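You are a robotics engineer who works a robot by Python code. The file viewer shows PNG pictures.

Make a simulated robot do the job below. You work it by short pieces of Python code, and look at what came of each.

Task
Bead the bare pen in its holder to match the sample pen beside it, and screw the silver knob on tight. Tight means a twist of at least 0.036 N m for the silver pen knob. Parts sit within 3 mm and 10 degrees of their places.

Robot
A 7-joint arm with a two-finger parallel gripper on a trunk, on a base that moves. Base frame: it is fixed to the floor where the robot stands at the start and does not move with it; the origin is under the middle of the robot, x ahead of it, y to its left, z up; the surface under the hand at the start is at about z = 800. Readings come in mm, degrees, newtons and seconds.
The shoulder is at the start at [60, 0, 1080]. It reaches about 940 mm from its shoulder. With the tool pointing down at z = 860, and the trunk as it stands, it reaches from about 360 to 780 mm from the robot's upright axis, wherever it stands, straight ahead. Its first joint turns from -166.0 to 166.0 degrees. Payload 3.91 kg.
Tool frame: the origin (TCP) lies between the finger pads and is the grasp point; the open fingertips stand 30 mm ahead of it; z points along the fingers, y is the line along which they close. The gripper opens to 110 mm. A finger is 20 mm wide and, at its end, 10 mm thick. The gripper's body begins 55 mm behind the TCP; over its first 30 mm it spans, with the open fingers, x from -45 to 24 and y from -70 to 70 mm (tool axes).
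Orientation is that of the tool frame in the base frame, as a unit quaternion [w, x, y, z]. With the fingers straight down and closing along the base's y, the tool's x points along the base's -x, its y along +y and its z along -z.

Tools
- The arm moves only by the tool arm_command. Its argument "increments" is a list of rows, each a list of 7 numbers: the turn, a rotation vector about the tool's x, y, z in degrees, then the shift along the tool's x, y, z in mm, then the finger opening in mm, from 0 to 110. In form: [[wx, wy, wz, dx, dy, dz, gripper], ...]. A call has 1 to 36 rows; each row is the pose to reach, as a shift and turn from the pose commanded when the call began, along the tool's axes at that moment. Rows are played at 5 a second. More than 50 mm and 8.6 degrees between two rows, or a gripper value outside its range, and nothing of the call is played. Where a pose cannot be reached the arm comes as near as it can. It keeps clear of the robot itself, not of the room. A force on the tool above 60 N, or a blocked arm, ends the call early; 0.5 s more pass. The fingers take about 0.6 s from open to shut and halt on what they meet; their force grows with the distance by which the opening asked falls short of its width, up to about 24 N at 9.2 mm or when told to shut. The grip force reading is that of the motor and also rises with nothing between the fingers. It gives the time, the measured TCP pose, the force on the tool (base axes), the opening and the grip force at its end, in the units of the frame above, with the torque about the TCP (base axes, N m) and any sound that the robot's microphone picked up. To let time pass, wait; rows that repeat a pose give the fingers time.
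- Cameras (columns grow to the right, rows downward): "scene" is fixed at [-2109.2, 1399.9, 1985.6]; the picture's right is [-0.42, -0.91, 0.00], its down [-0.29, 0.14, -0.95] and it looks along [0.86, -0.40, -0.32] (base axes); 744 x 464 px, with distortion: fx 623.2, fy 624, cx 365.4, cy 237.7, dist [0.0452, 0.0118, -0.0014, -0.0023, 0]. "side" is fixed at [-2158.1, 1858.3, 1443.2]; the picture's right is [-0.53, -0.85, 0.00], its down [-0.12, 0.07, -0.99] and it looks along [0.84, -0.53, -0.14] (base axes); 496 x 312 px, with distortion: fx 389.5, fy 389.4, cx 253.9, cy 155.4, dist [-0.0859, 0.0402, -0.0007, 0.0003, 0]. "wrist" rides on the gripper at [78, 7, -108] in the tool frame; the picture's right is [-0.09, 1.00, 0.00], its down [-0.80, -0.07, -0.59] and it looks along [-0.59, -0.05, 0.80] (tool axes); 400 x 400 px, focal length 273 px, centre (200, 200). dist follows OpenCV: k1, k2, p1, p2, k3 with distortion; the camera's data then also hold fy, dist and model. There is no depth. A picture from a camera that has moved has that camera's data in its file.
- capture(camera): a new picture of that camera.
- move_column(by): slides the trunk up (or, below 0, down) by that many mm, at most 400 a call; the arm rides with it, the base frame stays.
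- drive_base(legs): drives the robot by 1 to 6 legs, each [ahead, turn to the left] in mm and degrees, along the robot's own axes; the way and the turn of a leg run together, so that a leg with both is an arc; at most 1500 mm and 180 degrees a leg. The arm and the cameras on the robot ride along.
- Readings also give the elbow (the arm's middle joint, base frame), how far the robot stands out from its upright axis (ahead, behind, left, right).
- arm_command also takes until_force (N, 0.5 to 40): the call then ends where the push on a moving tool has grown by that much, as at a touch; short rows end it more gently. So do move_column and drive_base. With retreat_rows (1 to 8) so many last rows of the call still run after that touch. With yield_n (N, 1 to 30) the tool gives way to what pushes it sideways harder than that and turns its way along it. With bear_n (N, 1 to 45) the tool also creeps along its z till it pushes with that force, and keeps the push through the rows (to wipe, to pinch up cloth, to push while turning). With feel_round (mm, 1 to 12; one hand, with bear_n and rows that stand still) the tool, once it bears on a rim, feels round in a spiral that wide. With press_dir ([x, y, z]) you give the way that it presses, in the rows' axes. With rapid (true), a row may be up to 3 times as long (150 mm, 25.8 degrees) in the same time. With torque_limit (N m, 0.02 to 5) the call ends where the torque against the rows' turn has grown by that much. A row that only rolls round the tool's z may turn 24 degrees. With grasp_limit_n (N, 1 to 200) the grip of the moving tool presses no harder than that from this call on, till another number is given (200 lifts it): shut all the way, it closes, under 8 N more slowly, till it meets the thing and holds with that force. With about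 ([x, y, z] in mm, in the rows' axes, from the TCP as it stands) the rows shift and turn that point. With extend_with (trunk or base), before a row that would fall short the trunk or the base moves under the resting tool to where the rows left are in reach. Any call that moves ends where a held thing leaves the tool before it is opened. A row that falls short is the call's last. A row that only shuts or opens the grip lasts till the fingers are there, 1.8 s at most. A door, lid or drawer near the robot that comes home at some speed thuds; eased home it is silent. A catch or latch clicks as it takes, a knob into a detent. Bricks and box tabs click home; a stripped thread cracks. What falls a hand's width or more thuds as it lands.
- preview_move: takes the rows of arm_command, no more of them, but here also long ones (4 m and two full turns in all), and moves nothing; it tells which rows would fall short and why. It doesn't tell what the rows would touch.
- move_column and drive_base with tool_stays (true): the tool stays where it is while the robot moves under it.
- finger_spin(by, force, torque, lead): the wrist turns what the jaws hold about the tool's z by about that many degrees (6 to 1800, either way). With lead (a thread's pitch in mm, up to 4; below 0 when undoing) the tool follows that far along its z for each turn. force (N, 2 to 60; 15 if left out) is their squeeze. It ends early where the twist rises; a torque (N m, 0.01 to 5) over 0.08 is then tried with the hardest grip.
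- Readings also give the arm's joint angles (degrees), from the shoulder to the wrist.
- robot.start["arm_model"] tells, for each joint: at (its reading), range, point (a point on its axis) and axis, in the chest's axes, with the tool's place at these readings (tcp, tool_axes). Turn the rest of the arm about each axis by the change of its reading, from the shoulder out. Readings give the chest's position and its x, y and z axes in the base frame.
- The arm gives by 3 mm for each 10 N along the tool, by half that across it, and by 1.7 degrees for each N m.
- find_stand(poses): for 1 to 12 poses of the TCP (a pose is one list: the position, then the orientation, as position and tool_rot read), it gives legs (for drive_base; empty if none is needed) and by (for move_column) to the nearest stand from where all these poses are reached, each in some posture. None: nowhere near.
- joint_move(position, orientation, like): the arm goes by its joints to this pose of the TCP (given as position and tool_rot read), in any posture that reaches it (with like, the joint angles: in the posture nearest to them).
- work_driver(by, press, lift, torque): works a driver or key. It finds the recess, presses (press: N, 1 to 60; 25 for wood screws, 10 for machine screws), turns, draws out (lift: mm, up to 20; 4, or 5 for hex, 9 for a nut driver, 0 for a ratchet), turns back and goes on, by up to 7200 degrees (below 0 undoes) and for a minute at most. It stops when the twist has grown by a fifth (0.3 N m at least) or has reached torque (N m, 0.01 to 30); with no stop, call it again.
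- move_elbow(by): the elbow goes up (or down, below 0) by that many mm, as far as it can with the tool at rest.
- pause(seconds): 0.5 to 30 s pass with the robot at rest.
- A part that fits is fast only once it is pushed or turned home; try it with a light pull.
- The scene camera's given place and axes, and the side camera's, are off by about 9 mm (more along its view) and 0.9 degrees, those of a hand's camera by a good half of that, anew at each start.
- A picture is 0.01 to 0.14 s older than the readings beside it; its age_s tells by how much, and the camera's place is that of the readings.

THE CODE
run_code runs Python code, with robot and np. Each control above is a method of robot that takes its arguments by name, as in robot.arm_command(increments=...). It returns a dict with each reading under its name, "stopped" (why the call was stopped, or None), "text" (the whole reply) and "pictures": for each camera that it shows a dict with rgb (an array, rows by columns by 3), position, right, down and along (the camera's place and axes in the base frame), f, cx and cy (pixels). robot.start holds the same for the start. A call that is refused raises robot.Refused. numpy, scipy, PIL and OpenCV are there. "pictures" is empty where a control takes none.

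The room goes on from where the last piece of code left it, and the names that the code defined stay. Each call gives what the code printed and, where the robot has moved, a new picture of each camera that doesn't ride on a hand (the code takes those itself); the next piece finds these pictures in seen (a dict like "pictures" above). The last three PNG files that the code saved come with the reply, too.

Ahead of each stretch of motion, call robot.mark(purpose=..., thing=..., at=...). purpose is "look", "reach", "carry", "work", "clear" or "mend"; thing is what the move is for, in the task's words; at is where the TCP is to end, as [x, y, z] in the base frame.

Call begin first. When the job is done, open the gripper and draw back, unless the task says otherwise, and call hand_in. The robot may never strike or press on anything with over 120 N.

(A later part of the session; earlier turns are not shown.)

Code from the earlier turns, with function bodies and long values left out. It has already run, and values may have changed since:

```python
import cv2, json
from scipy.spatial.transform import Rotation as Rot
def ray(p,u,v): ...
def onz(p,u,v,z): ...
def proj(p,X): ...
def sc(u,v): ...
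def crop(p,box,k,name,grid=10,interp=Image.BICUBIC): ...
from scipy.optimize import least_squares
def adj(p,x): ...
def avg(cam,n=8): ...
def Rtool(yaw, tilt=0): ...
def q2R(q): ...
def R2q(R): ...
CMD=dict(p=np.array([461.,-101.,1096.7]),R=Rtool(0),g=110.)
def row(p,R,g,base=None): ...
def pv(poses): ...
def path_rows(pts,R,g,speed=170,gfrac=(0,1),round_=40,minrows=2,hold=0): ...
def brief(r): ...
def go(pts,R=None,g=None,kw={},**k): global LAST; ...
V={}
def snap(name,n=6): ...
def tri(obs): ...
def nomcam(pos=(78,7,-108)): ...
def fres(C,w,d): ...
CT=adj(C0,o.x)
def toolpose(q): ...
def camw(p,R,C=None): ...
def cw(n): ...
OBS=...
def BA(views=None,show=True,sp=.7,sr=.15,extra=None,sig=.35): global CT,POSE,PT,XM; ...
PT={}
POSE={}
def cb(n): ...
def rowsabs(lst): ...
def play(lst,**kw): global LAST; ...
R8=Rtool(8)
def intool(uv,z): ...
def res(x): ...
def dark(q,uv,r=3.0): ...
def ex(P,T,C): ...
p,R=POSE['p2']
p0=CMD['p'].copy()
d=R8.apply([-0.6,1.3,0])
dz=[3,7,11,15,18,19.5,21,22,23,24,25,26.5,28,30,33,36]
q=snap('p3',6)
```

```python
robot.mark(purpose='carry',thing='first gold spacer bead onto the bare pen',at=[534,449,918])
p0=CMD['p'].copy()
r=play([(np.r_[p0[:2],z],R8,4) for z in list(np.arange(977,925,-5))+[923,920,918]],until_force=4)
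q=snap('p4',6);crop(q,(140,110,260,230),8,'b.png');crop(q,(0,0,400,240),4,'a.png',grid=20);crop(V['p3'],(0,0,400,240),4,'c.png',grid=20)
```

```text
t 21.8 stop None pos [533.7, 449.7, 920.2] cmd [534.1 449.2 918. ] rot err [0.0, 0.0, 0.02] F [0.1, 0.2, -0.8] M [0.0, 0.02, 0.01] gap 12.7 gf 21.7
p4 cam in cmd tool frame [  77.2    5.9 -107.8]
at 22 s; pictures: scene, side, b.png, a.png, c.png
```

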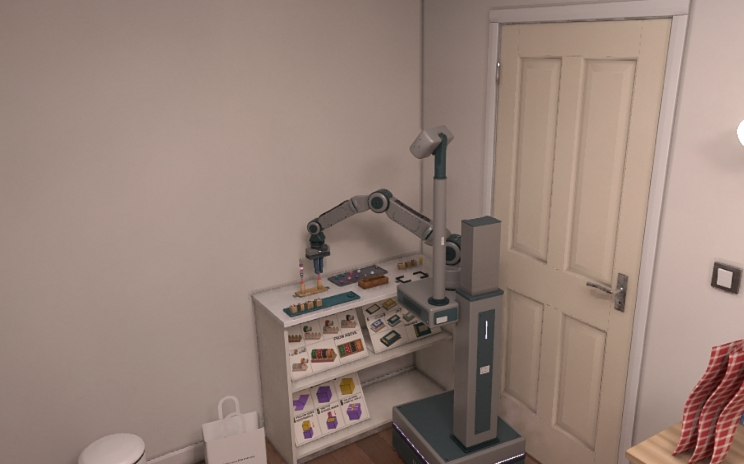

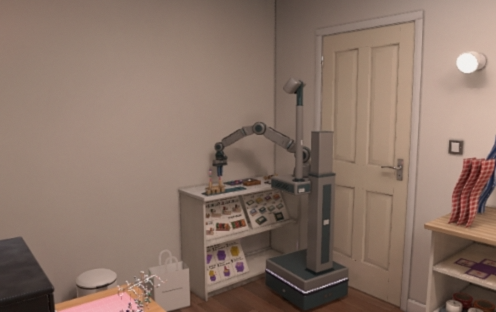

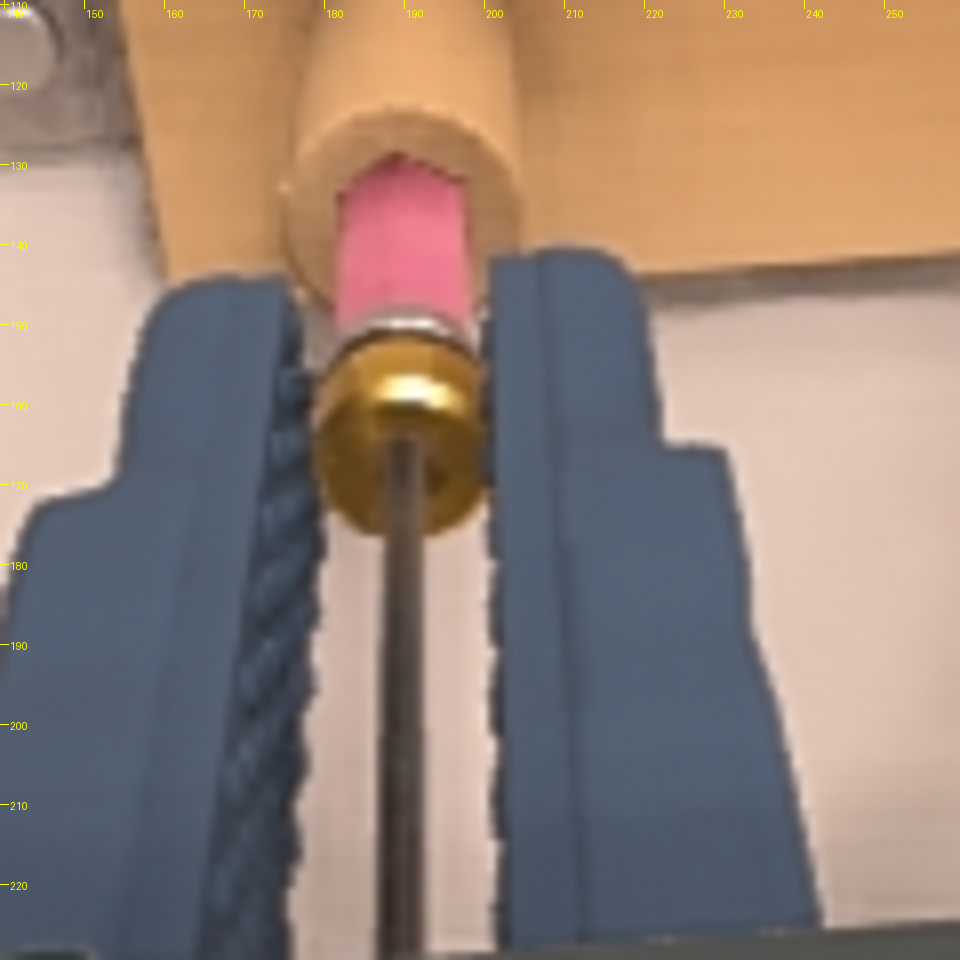

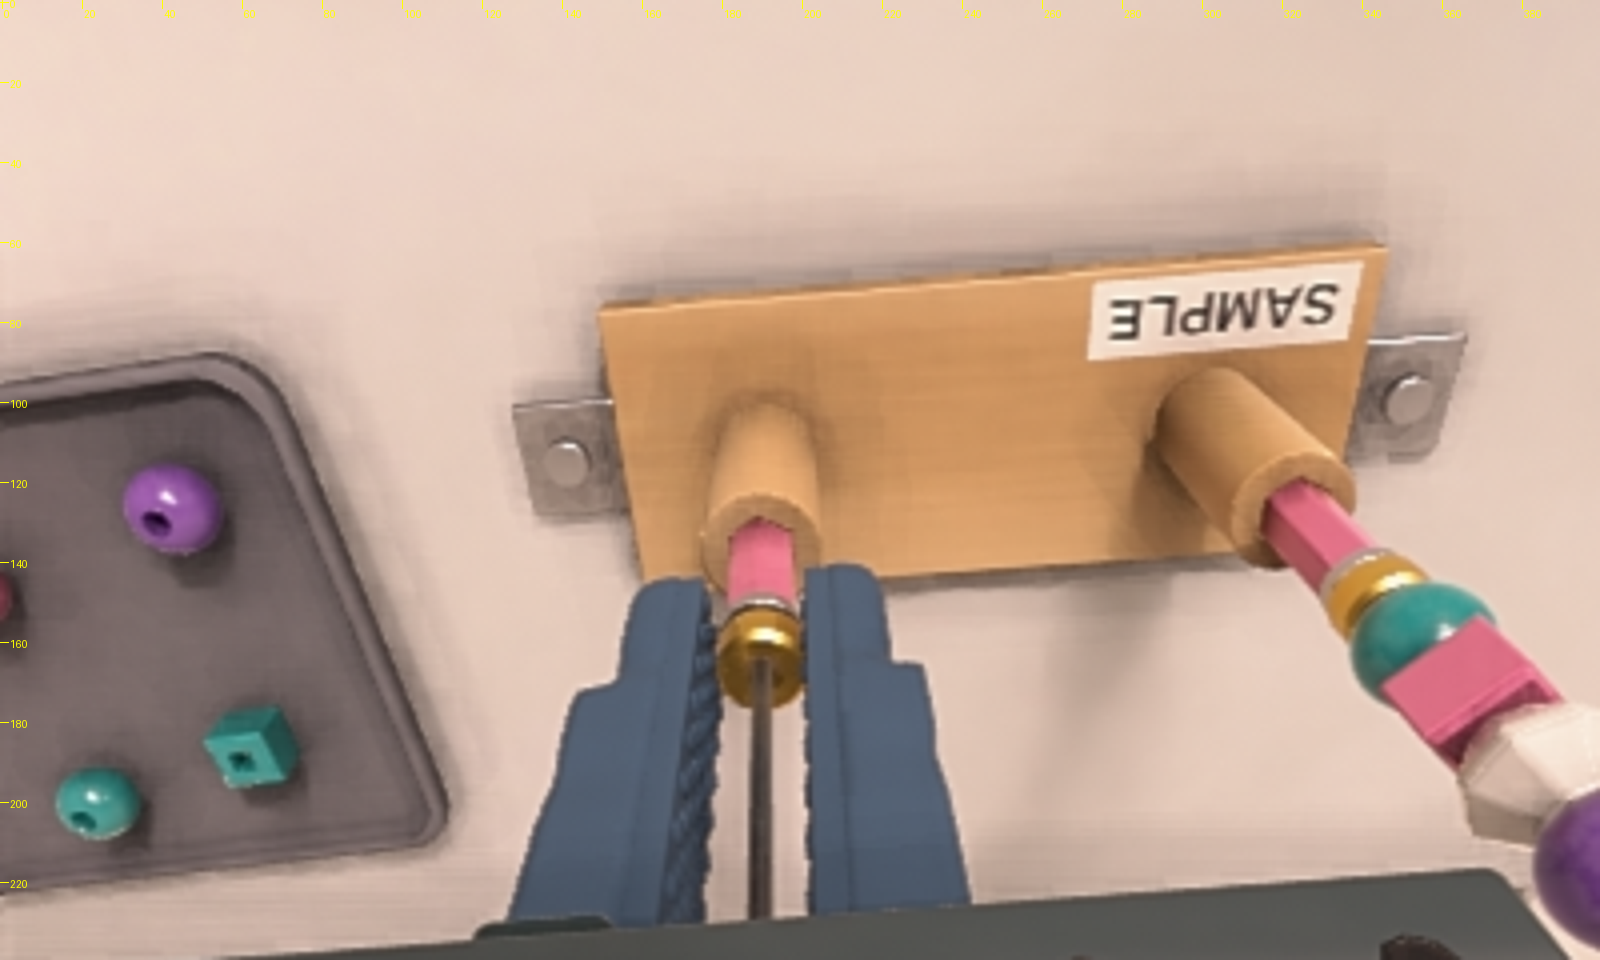

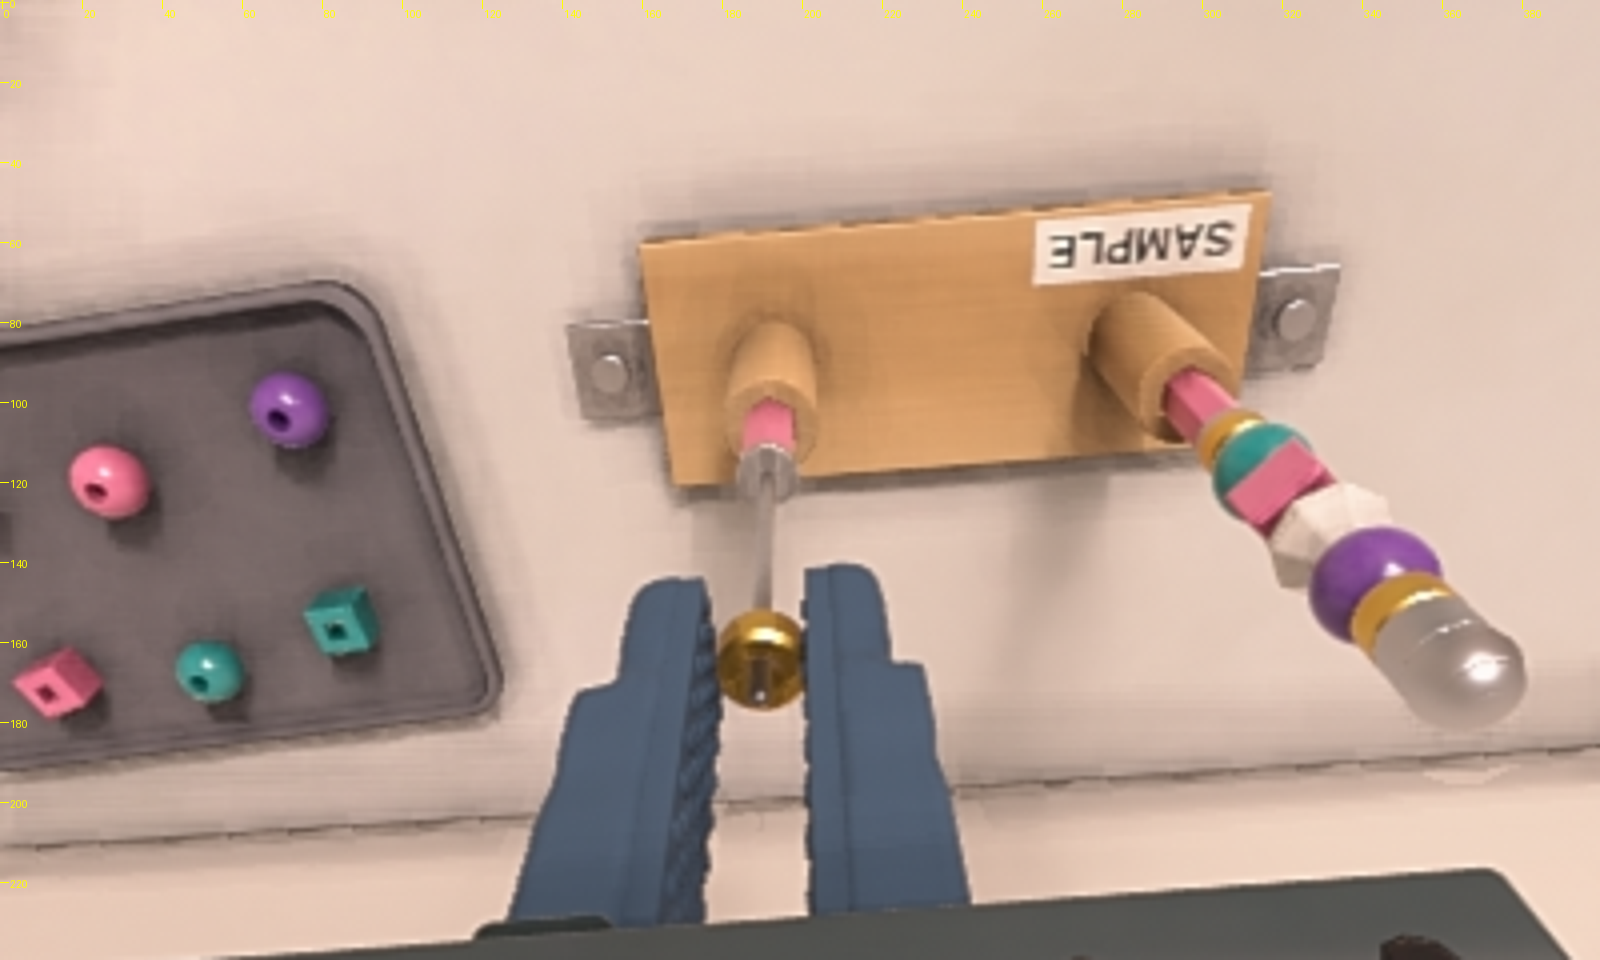

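```python
def Hplane(ca,cb_,z):
    # homography from picture a to picture b for the level plane z
    src=np.array([[100,40],[300,40],[300,200],[100,200]],np.float32)
    dst=np.array([proj(cb_,onz(ca,*s,z)) for s in src],np.float32);return cv2.getPerspectiveTransform(src,dst)
def track1(ref,new,k,cn,rad=6,srch=7):
    cr=cb(ref);H=Hplane(cr,cn,PT[k][2]);u0=cv2.perspectiveTransform(np.array([[OBS[ref][k]]],np.float32),H)[0,0]
    if not(rad+2<u0[0]<398-rad and rad+2<u0[1]<212-rad): return None
    S=5;
    def patch(img,M,r):
        n=2*r*S+1;A=np.array([[1/S,0,u0[0]-r],[0,1/S,u0[1]-r],[0,0,1]])
        return cv2.warpPerspective(img,M@A,(n,n),flags=cv2.INTER_CUBIC|cv2.WARP_INVERSE_MAP,borderMode=cv2.BORDER_REPLICATE)
    t=patch(V[ref]['f32'].astype(np.float32),np.linalg.inv(H),rad);im=patch(V[new]['f32'].astype(np.float32),np.eye(3),rad+srch)
    m=cv2.matchTemplate(im,t,cv2.TM_CCOEFF_NORMED);_,s,_,loc=cv2.minMaxLoc(m)
    return tuple((u0+np.array(loc)/S-srch).tolist()),s
def track(new,ref,keys,thr=.85,**k):
    OBS.setdefault(new,{});cn=cw(new)
    for key in keys:
        t=track1(ref,new,key,cn,**k)
        if t and t[1]>thr: OBS[new][key]=t[0]
HOLD=['scrA','scrB','lab1','lab2','lab3','lab4','plB']
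for n in('p1','p3','p4'):
    track(n,'p2',HOLD);track(n,'p2',['purp','tealround','tealcube','pinkround','pinkcube'],rad=3,srch=5,thr=.8);print(n,list(OBS[n]))
OBS['p3'].update(tip=(189.4,173.6),collar=(191.3,118.6));OBS['p4'].pop('plB',None)
BA(extra=ex)
robot.mark(purpose='clear',thing='first gold spacer bead',at=[534,449,1005])
P=CMD['p'].copy()
r=play([(P,R8,14),(P,R8,22),(P+[0,0,3],R8,28),(P+[0,0,16],R8,30),(P+[0,0,42],R8,30),(P+[0,0,70],R8,30),(P+[0,0,87],R8,30)])
q=snap('p5',4);crop(q,(140,70,360,190),6,'b.png')
robot.mark(purpose='reach',thing='round teal bead',at=[630,284.6,834.5])
T=PT['tealround']
r=go([[560,400,1005],[T[0]-4,T[1]+4,905],[T[0]-.3,T[1]+.3,865],[T[0]-.3,T[1]+.3,834.5]],R8,30,speed=170,round_=50)
q=snap('t1');crop(q,(130,110,270,220),9,'a.png')
```

```text
p1 ['wround', 'pinkcube', 'tealround', 'tealcube', 'pfac', 'pinkround', 'purp', 'tip', 'collar', 'scrA', 'scrB', 'lab1', 'lab2', 'lab3', 'lab4', 'plA', 'plB', 'plC']
p3 ['scrA', 'scrB', 'lab1', 'lab2', 'lab3', 'lab4', 'plB', 'purp', 'tealround', 'tealcube', 'pinkround', 'pinkcube']
p4 ['scrA', 'scrB', 'lab1', 'lab2', 'lab3', 'lab4', 'purp', 'tealround', 'tealcube']
mount [-0.47, -0.46, 0.01, -2.22, 4.06, -4.04, 9.62, 0.9] cost 21.0
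start pose [ 461.1 -101.2 1097.5] -cmd [ 0.1 -0.2  0.8] rot-cmd [-0.12, -0.01, -0.06] worst knobc 0.2
m1 pose [554.6 111.2 986. ] -cmd [-0.4  1.2  1. ] rot-cmd [-0.08, 0.14, 0.07] worst knobc 0.6
m2 pose [644.1 116.4 872.1] -cmd [ 2.1 -0.1  0.1] rot-cmd [0.01, 0.02, -0.03] worst knobc 0.3
m3 pose [644.8 116.7 834. ] -cmd [-0.  -0.4  1.2] rot-cmd [0.08, -0.03, -0.04] worst wround 0.2
p1 pose [ 502.8  389.9 1029.2] -cmd [-0.2 -0.1 -0.8] rot-cmd [-0.04, 0.06, -0.01] worst plB 0.4
p2 pose [ 533.5  446.8 1018.7] -cmd [-0.2 -1.   0.7] rot-cmd [0.03, -0.02, 0.0] worst collar 0.3
p3 pose [534.2 448.5 982.7] -cmd [ 0.1 -0.6  0.7] rot-cmd [-0.03, -0.05, -0.01] worst tealcube 0.2
p4 pose [534.1 449.3 918.3] -cmd [-0.   0.2  0.3] rot-cmd [-0.06, 0.03, 0.02] worst scrA 0.2
   wfac [586.8 141.7 819.4]
   wround [636.2 194.1 818.3]
   knobc [573.7 183.9 812.7]
   pinkcube [636.6 238.1 816.9]
   gold1 [647.1 117.1 810. ]
   gold2 [653.8  85.2 810. ]
   pc_a [628.4 241.8 815.9]
   pc_b [641.1 248.4 815.2]
   pc_c [645.6 234.4 817.3]
   pc_d [627.4 241.  804.4]
   pfac [580.7 229.9 818.8]
   pinkround [573.  274.  818.3]
   tealround [630.3 284.7 818.4]
   tealcube [612.  327.1 816.9]
   purp [551.9 325.6 818.3]
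   tip [536.4 448.6 966.4]
   collar [536.3 448.4 883.8]
   scrA [541.6 406.5 802.8]
   scrB [520.1 580.1 802.9]
   lab1 [500.4 509.9 805.4]
   lab2 [494.3 560.  805.4]
   lab3 [507.9 561.8 805.4]
   lab4 [514.6 512.1 805.4]
   plA [510.  415.6 803.1]
   plB [570.  422.5 805.4]
   plC [491.7 562.9 808. ]
t 23.9 stop None pos [535.3, 450.3, 1004.6] cmd [ 534.1  449.2 1005. ] rot err [0.0, 0.0, 0.02] F [-0.1, -0.3, 0.2] M [0.01, 0.01, -0.01] gap 29.4 gf 0.0
p5 cam in cmd tool frame [  77.6    8.5 -109.4]
t 26.8 stop None pos [629.4, 284.6, 835.4] cmd [630.  285.  834.5] rot err [-0.11, -0.12, 0.02] F [0.1, -0.6, 0.2] M [0.02, 0.01, 0.03] gap 29.4 gf 0.0
t1 cam in cmd tool frame [  77.1    6.7 -109.1]
at 27 s; pictures: scene, side, b.png, a.png
```

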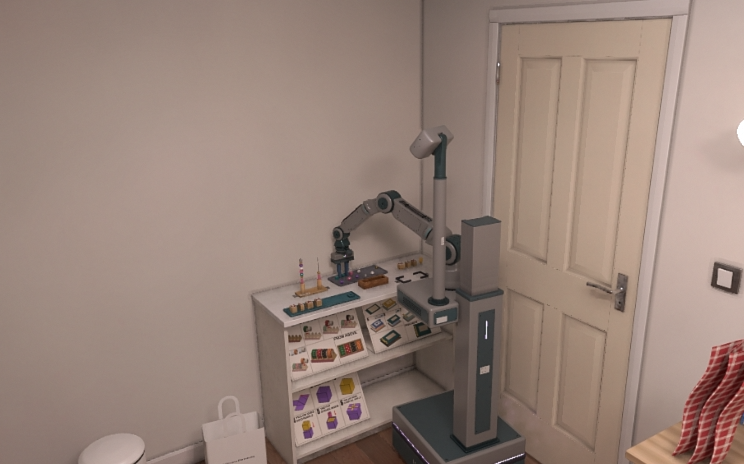

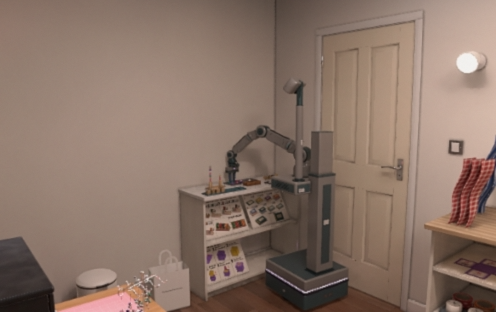

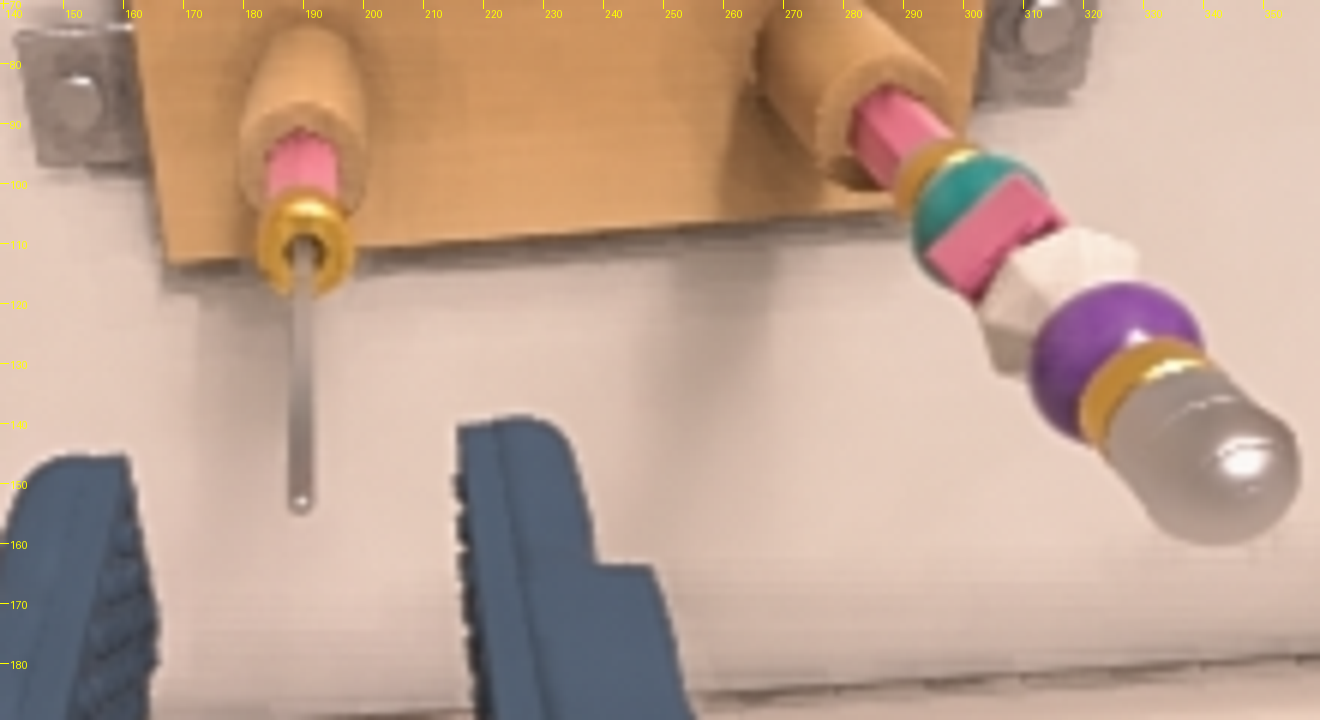

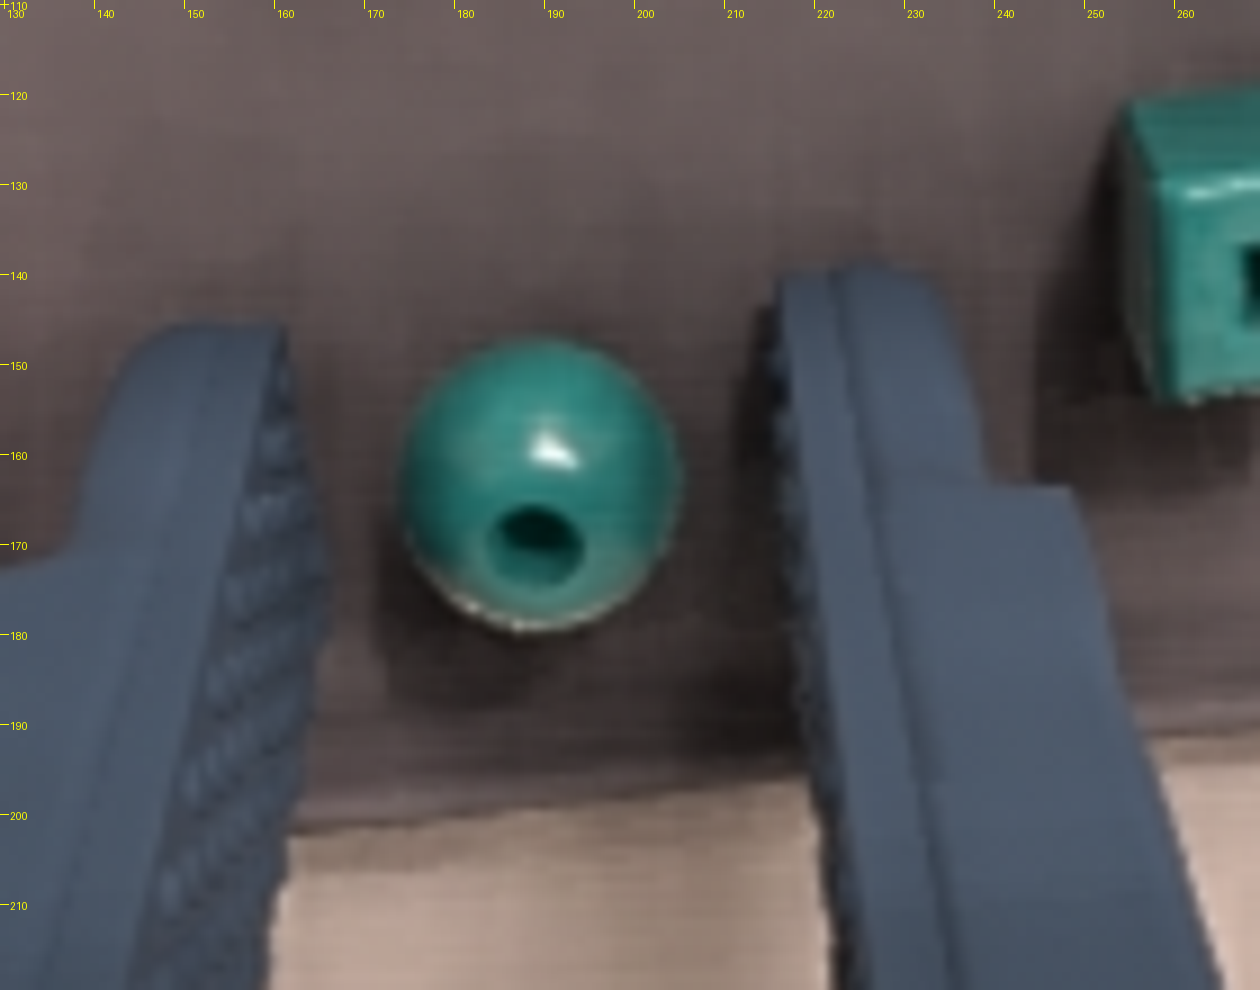

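```python
print('centre',intool((189.5,163.3),24.3),'hole',intool((189.0,170.2),16.7))
P=CMD['p'].copy()
r=play([(P,R8,g) for g in (25,21,18,14,8,8)])
q=snap('t2');crop(q,(150,125,230,200),14,'b.png')
```

```text
centre [-0.2 -0.2 24.3] hole [-0.2 -0.3 16.7]
t 28.1 stop None pos [629.8, 285.0, 835.8] cmd [630.  285.  834.5] rot err [-0.11, -0.12, 0.02] F [-0.1, 0.4, 1.0] M [-0.01, 0.01, 0.03] gap 16.7 gf 21.3
t2 cam in cmd tool frame [  76.8    7.1 -109.4]
at 28 s; pictures: scene, side, b.png
```

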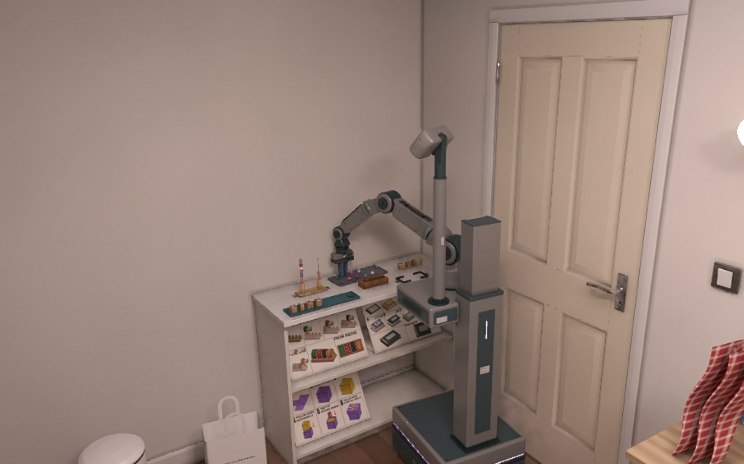

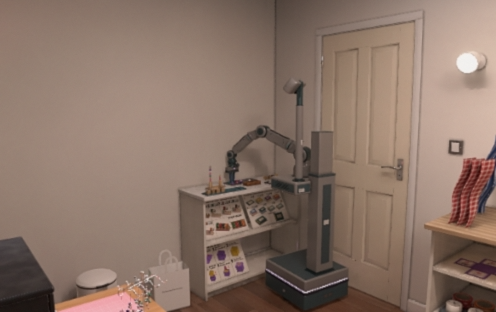

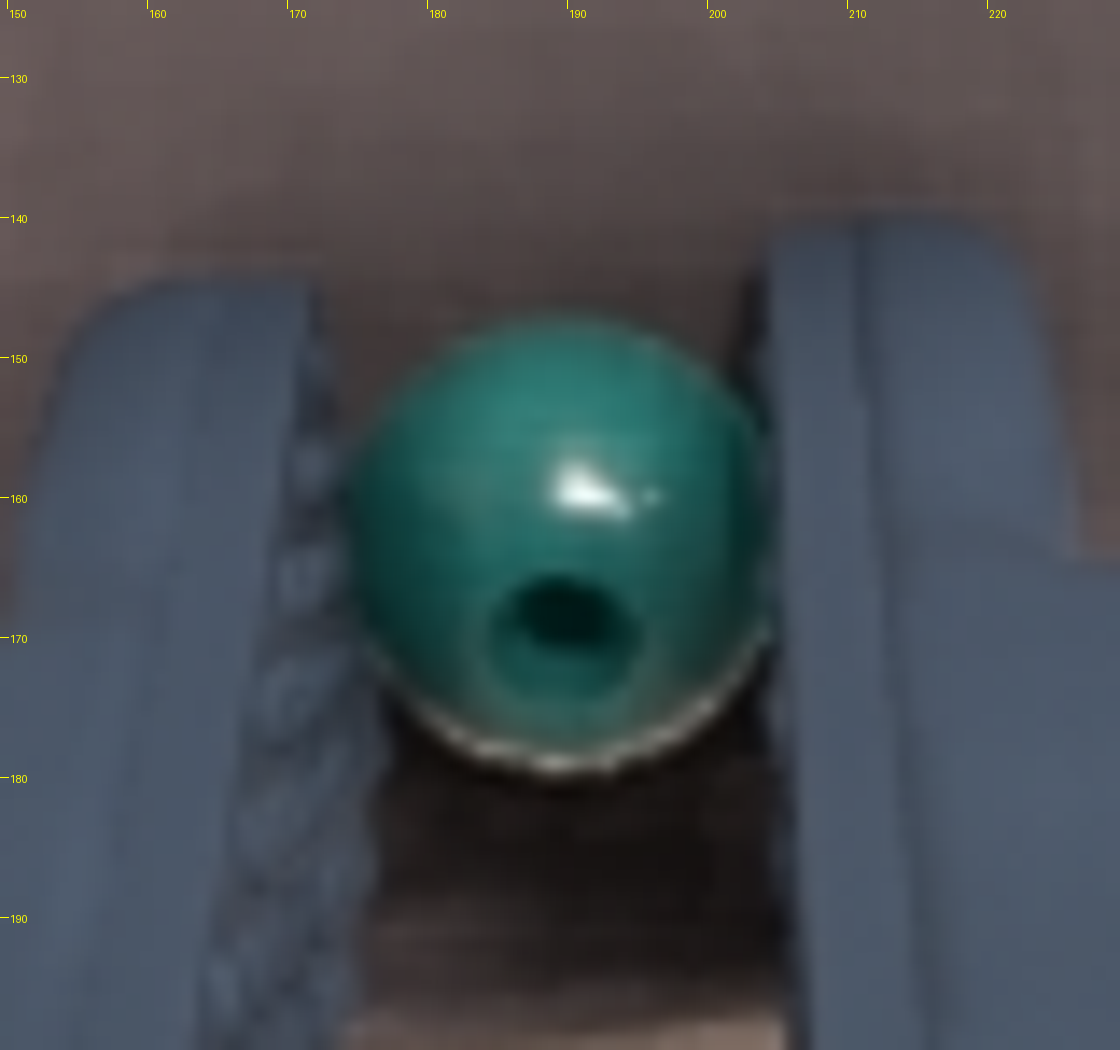

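```python
def locate(n,ref='p2',tip=None):
    track(n,ref,HOLD)
    if tip is not None: OBS[n]['tip']=tip
    T0=toolpose(V[n])
    def res(x):
        c=camw(T0[0]+x[3:],Rot.from_rotvec(np.radians(x[:3]))*T0[1])
        return np.r_[np.ravel([(proj(c,PT[k])-uv)/(.2 if k=='tip' else .3) for k,uv in OBS[n].items() if k in PT]),x[:3]/.1,x[3:]/.7]
    o=least_squares(res,np.zeros(6));x=o.x;POSE[n]=(T0[0]+x[3:],Rot.from_rotvec(np.radians(x[:3]))*T0[1])
    p,R=POSE[n];t=R.inv().apply(PT['tip']-p)
    print(n,list(OBS[n]),'pose-cmd',p-V[n]['cmd']['p'],'rms',round(np.sqrt(np.mean(o.fun[:-6]**2)),2),'tip in tool',t.round(2).tolist(),'px',proj(CT,t))
    return t
def carry(name,hole,R=R8,z=1020):
    tg=np.r_[(PT['tip']-R.apply([hole[0],hole[1],0]))[:2]+[0,.4],z]
    robot.mark(purpose='carry',thing=name+' onto the bare pen',at=tg.round(1).tolist())
    p=CMD['p'];mid=p+(tg-p)*.75;mid[2]=z+3
    return go([[p[0],p[1],885],mid,tg],R,None,speed=190,round_=55)
carry('round teal bead',(-.2,0))
q=snap('t3');crop(q,(140,70,260,190),9,'b.png');locate('t3')
```

```text
t 30.7 stop None pos [535.4, 447.6, 1020.0] cmd [ 536.2  448.9 1020. ] rot err [-0.11, -0.01, -0.09] F [0.0, -0.2, -0.4] M [0.01, 0.02, -0.04] gap 16.7 gf 21.1
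t3 cam in cmd tool frame [  77.6    6.7 -108.3]
t3 ['scrA', 'scrB', 'lab1', 'lab2', 'lab3', 'lab4', 'plB'] pose-cmd [ 0.1 -1.   0.3] rms 0.28 tip in tool [-0.22, 0.79, 53.96] px [191.8 140.7]
at 31 s; pictures: scene, side, b.png
```

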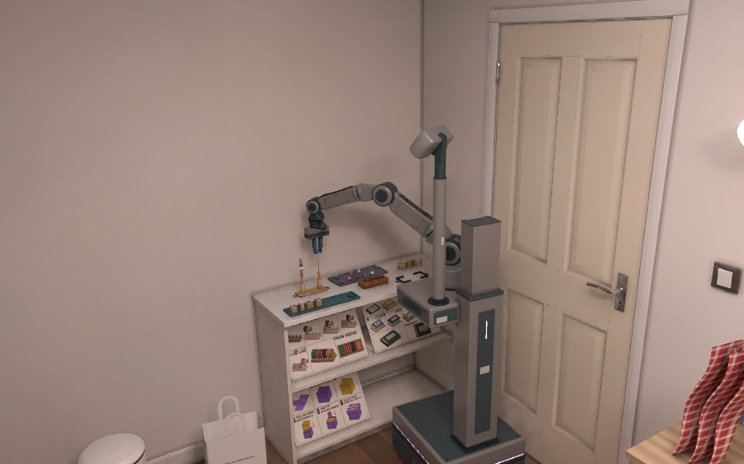

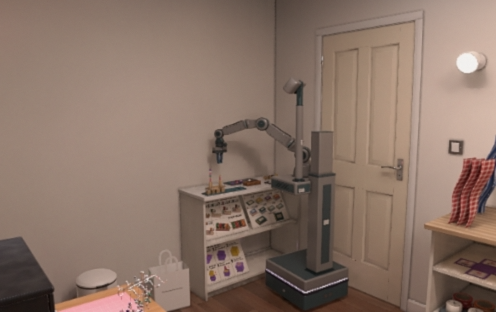

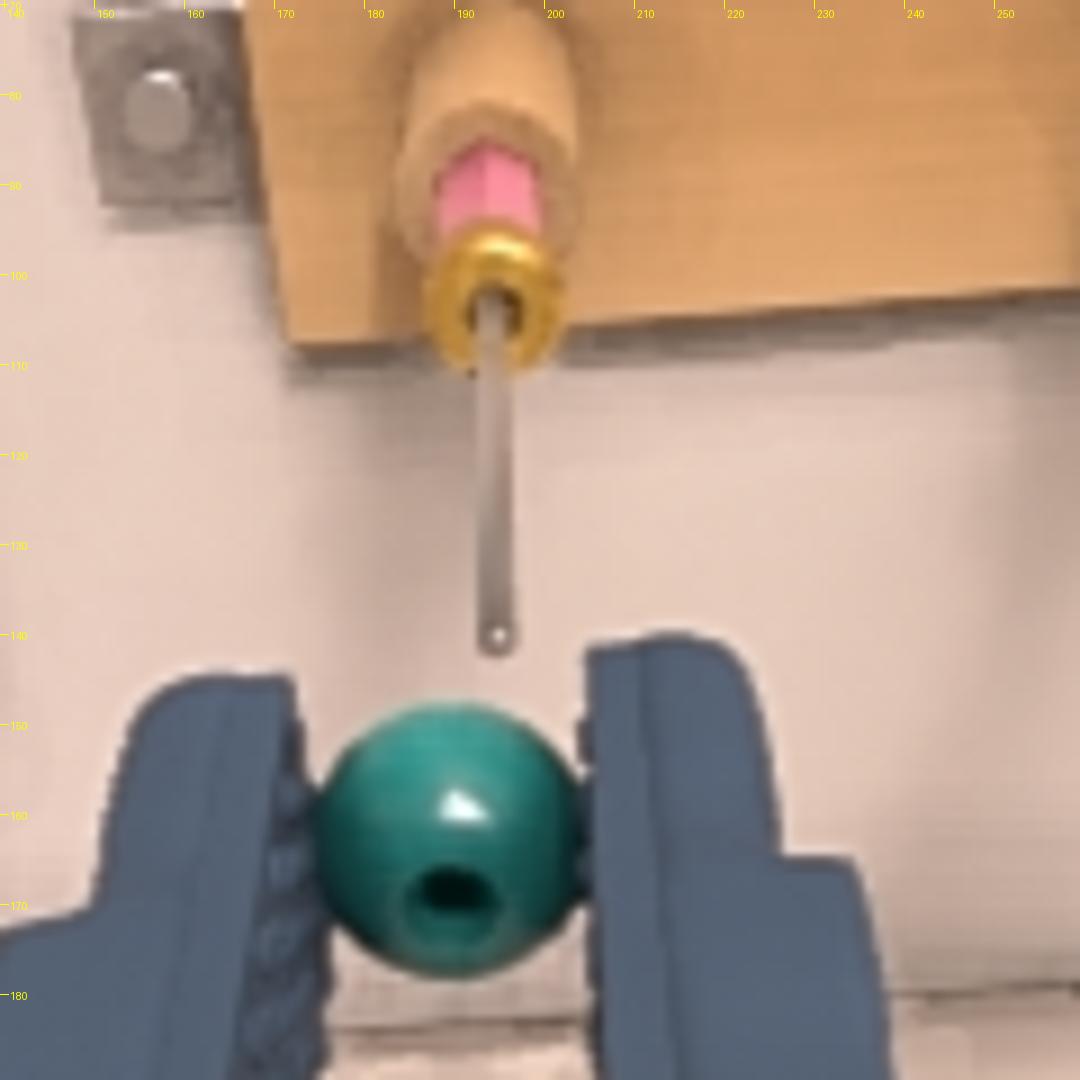

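```python
def thread(name,hole,tipuv,tz,zb,R=R8,grip=None,past=14):
    t=intool(tipuv,tz);d=np.array([t[0]-hole[0],t[1]-hole[1],0]);print('tip',t,'shift',d)
    p0=CMD['p'].copy();d=R.apply(d);c=tz-zb
    dz=[2,6,c-11,c-6.5,c-3,c-1.5,c-.3,c+.8,c+2,c+3.3,c+5,c+7.5,c+10.5,c+past]
    robot.mark(purpose='carry',thing=name+' onto the bare pen',at=(p0+d-[0,0,dz[-1]]).round(1).tolist())
    return play([(p0+d*min(1,(i+1)/3)-[0,0,z],R,CMD['g']) for i,z in enumerate(dz)],until_force=3)
print('collar',intool((194.4,103.8),130.3))
r=thread('round teal bead',(-.2,0),(194.7,140.2),53.96,32,past=20)
q=snap('t4');crop(q,(140,90,260,210),9,'b.png')
```

```text
collar [ -0.6   2.1 130.3]
tip [-0.   2.7 54. ] shift [0.2 2.7 0. ]
t 34.2 stop None pos [536.4, 449.2, 979.2] cmd [535.6 451.6 978. ] rot err [-0.11, -0.12, 0.02] F [-0.1, 0.0, 0.4] M [-0.03, -0.03, 0.01] gap 16.7 gf 21.5
t4 cam in cmd tool frame [  76.5    4.6 -109.3]
at 34 s; pictures: scene, side, b.png
```

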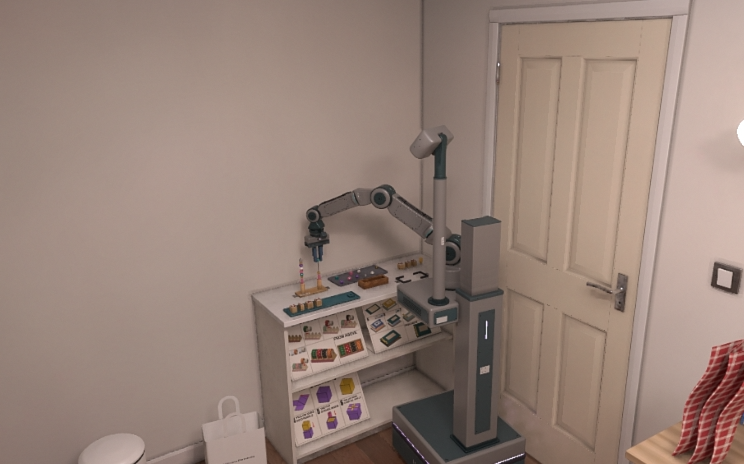

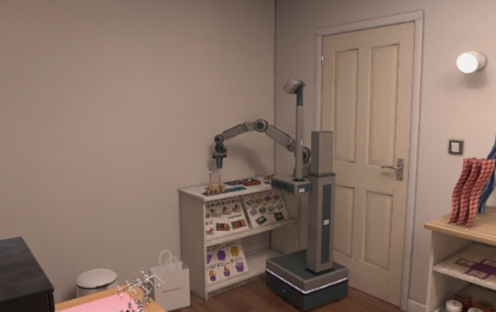

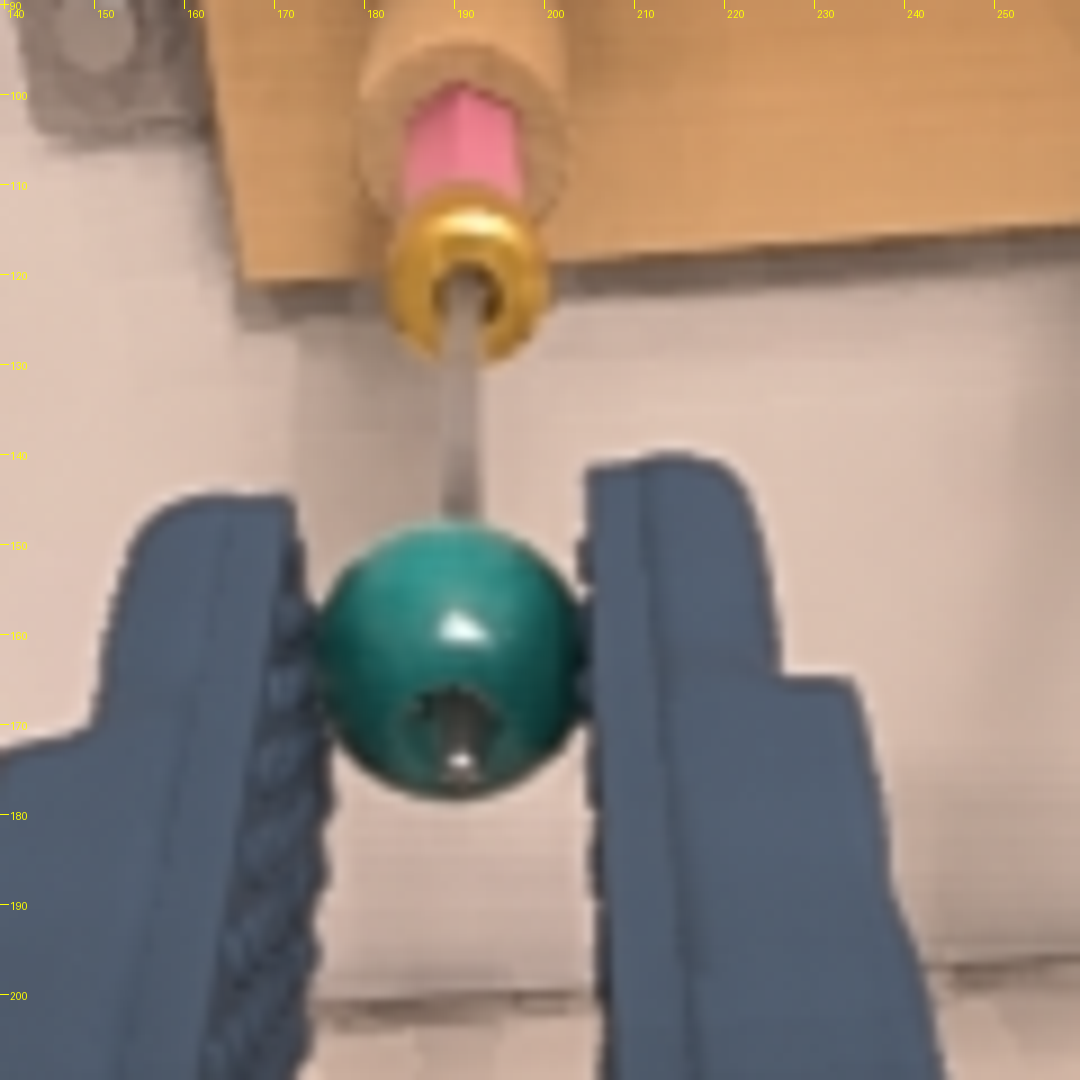

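```python
def slide(name,xy,zend,R=R8):
    p0=CMD['p'].copy();n=max(2,int(np.ceil((p0[2]-zend-4)/5)))
    zs=list(np.linspace(p0[2],zend+4,n+1)[1:])+[zend+1.7,zend]
    robot.mark(purpose='carry',thing=name+' onto the bare pen',at=[xy[0],xy[1],zend])
    return play([(np.r_[p0[:2]+(np.array(xy)-p0[:2])*(p0[2]-z)/(p0[2]-zend),z],R,CMD['g']) for z in zs],until_force=4)
r=slide('round teal bead',(535.8,450.2),923.3)
q=snap('t5');crop(q,(140,110,260,230),8,'b.png')
crop(V['p4'],(325,130,400,220),12,'a.png')
crop(V['t1'],(0,0,400,240),4,'c.png',grid=20)
c=cb('m2')
cs=[onz(c,*uv,816.5) for uv in((363.6,131.8),(386,124.3),(386.3,142.4),(364.4,149.5))]
for i in range(4):
    d=cs[(i+1)%4]-cs[i];print(np.linalg.norm(d).round(1),(np.degrees(np.arctan2(d[1],d[0]))%90).round(1))
print(np.mean(cs,0))
print('wall',[onz(cb(n),*uv,800) for n,uv in(('p2',(190,185.5)),('p2',(380,172.8)),('p2',(10,197.3)),('m2',(190,212.5)),('m2',(380,200.3)))])
```

```text
time_s: 37.7
position: [535.5, 449.6, 924.3]
tool_rot: [0.0, -0.07, 0.998, -0.001]
contact_force: [-0.3, -0.7, 0.9]
moment: [-0.04, 0.05, 0.0]
finger_gap: 16.7
grasp_force: 21.2
joint angles: [-41.1, 54.8, 4.4, 64.6, -4.2, 60.9, 37.7]
elbow: [309.8, 219.5, 1267.2]
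joints allow a turn about the tool's z of: [160.0, -230.0]
trunk travel left (down, up): [-525.0, 85.0]
robot x, y, heading: [1.1, -1.8, 0.2]
stands out: [594.0, 250.0, 509.0, 258.0]
chest position: [-0.2, 0.7, 1078.4]
chest axes: [[1.0, 0.0001, 0.0], [-0.0001, 1.0, -0.0002], [0.0, 0.0002, 1.0]]
stopped in row 13: the force on the tool changed by as much as was asked; the commanded pose now lies on the row's line, as far along as the tool got
t 37.7 stop stopped in row 13: the force on the tool changed by as much as was asked; the commanded pose now lies on the row's line, as far along as the tool got pos [535.5, 449.6, 924.3] cmd [535.5 449.6 924.3] rot err [-0.11, -0.01, 0.02] F [-0.3, -0.7, 0.9] M [-0.04, 0.05, 0.0] gap 16.7 gf 21.2
t5 cam in cmd tool frame [  75.9    7.3 -109.8]
13.6 24.5
13.7 26.1
13.8 24.7
13.7 24.9
[636.9 238.  816.5]
wall [array([680.3, 447.8, 800. ]), array([646.8, 717.6, 800. ]), array([713.1, 179.6, 800. ]), array([720.2, 117.9, 800. ]), array([700. , 279.4, 800. ])]
at 38 s; pictures: scene, side, b.png, a.png, c.png
```

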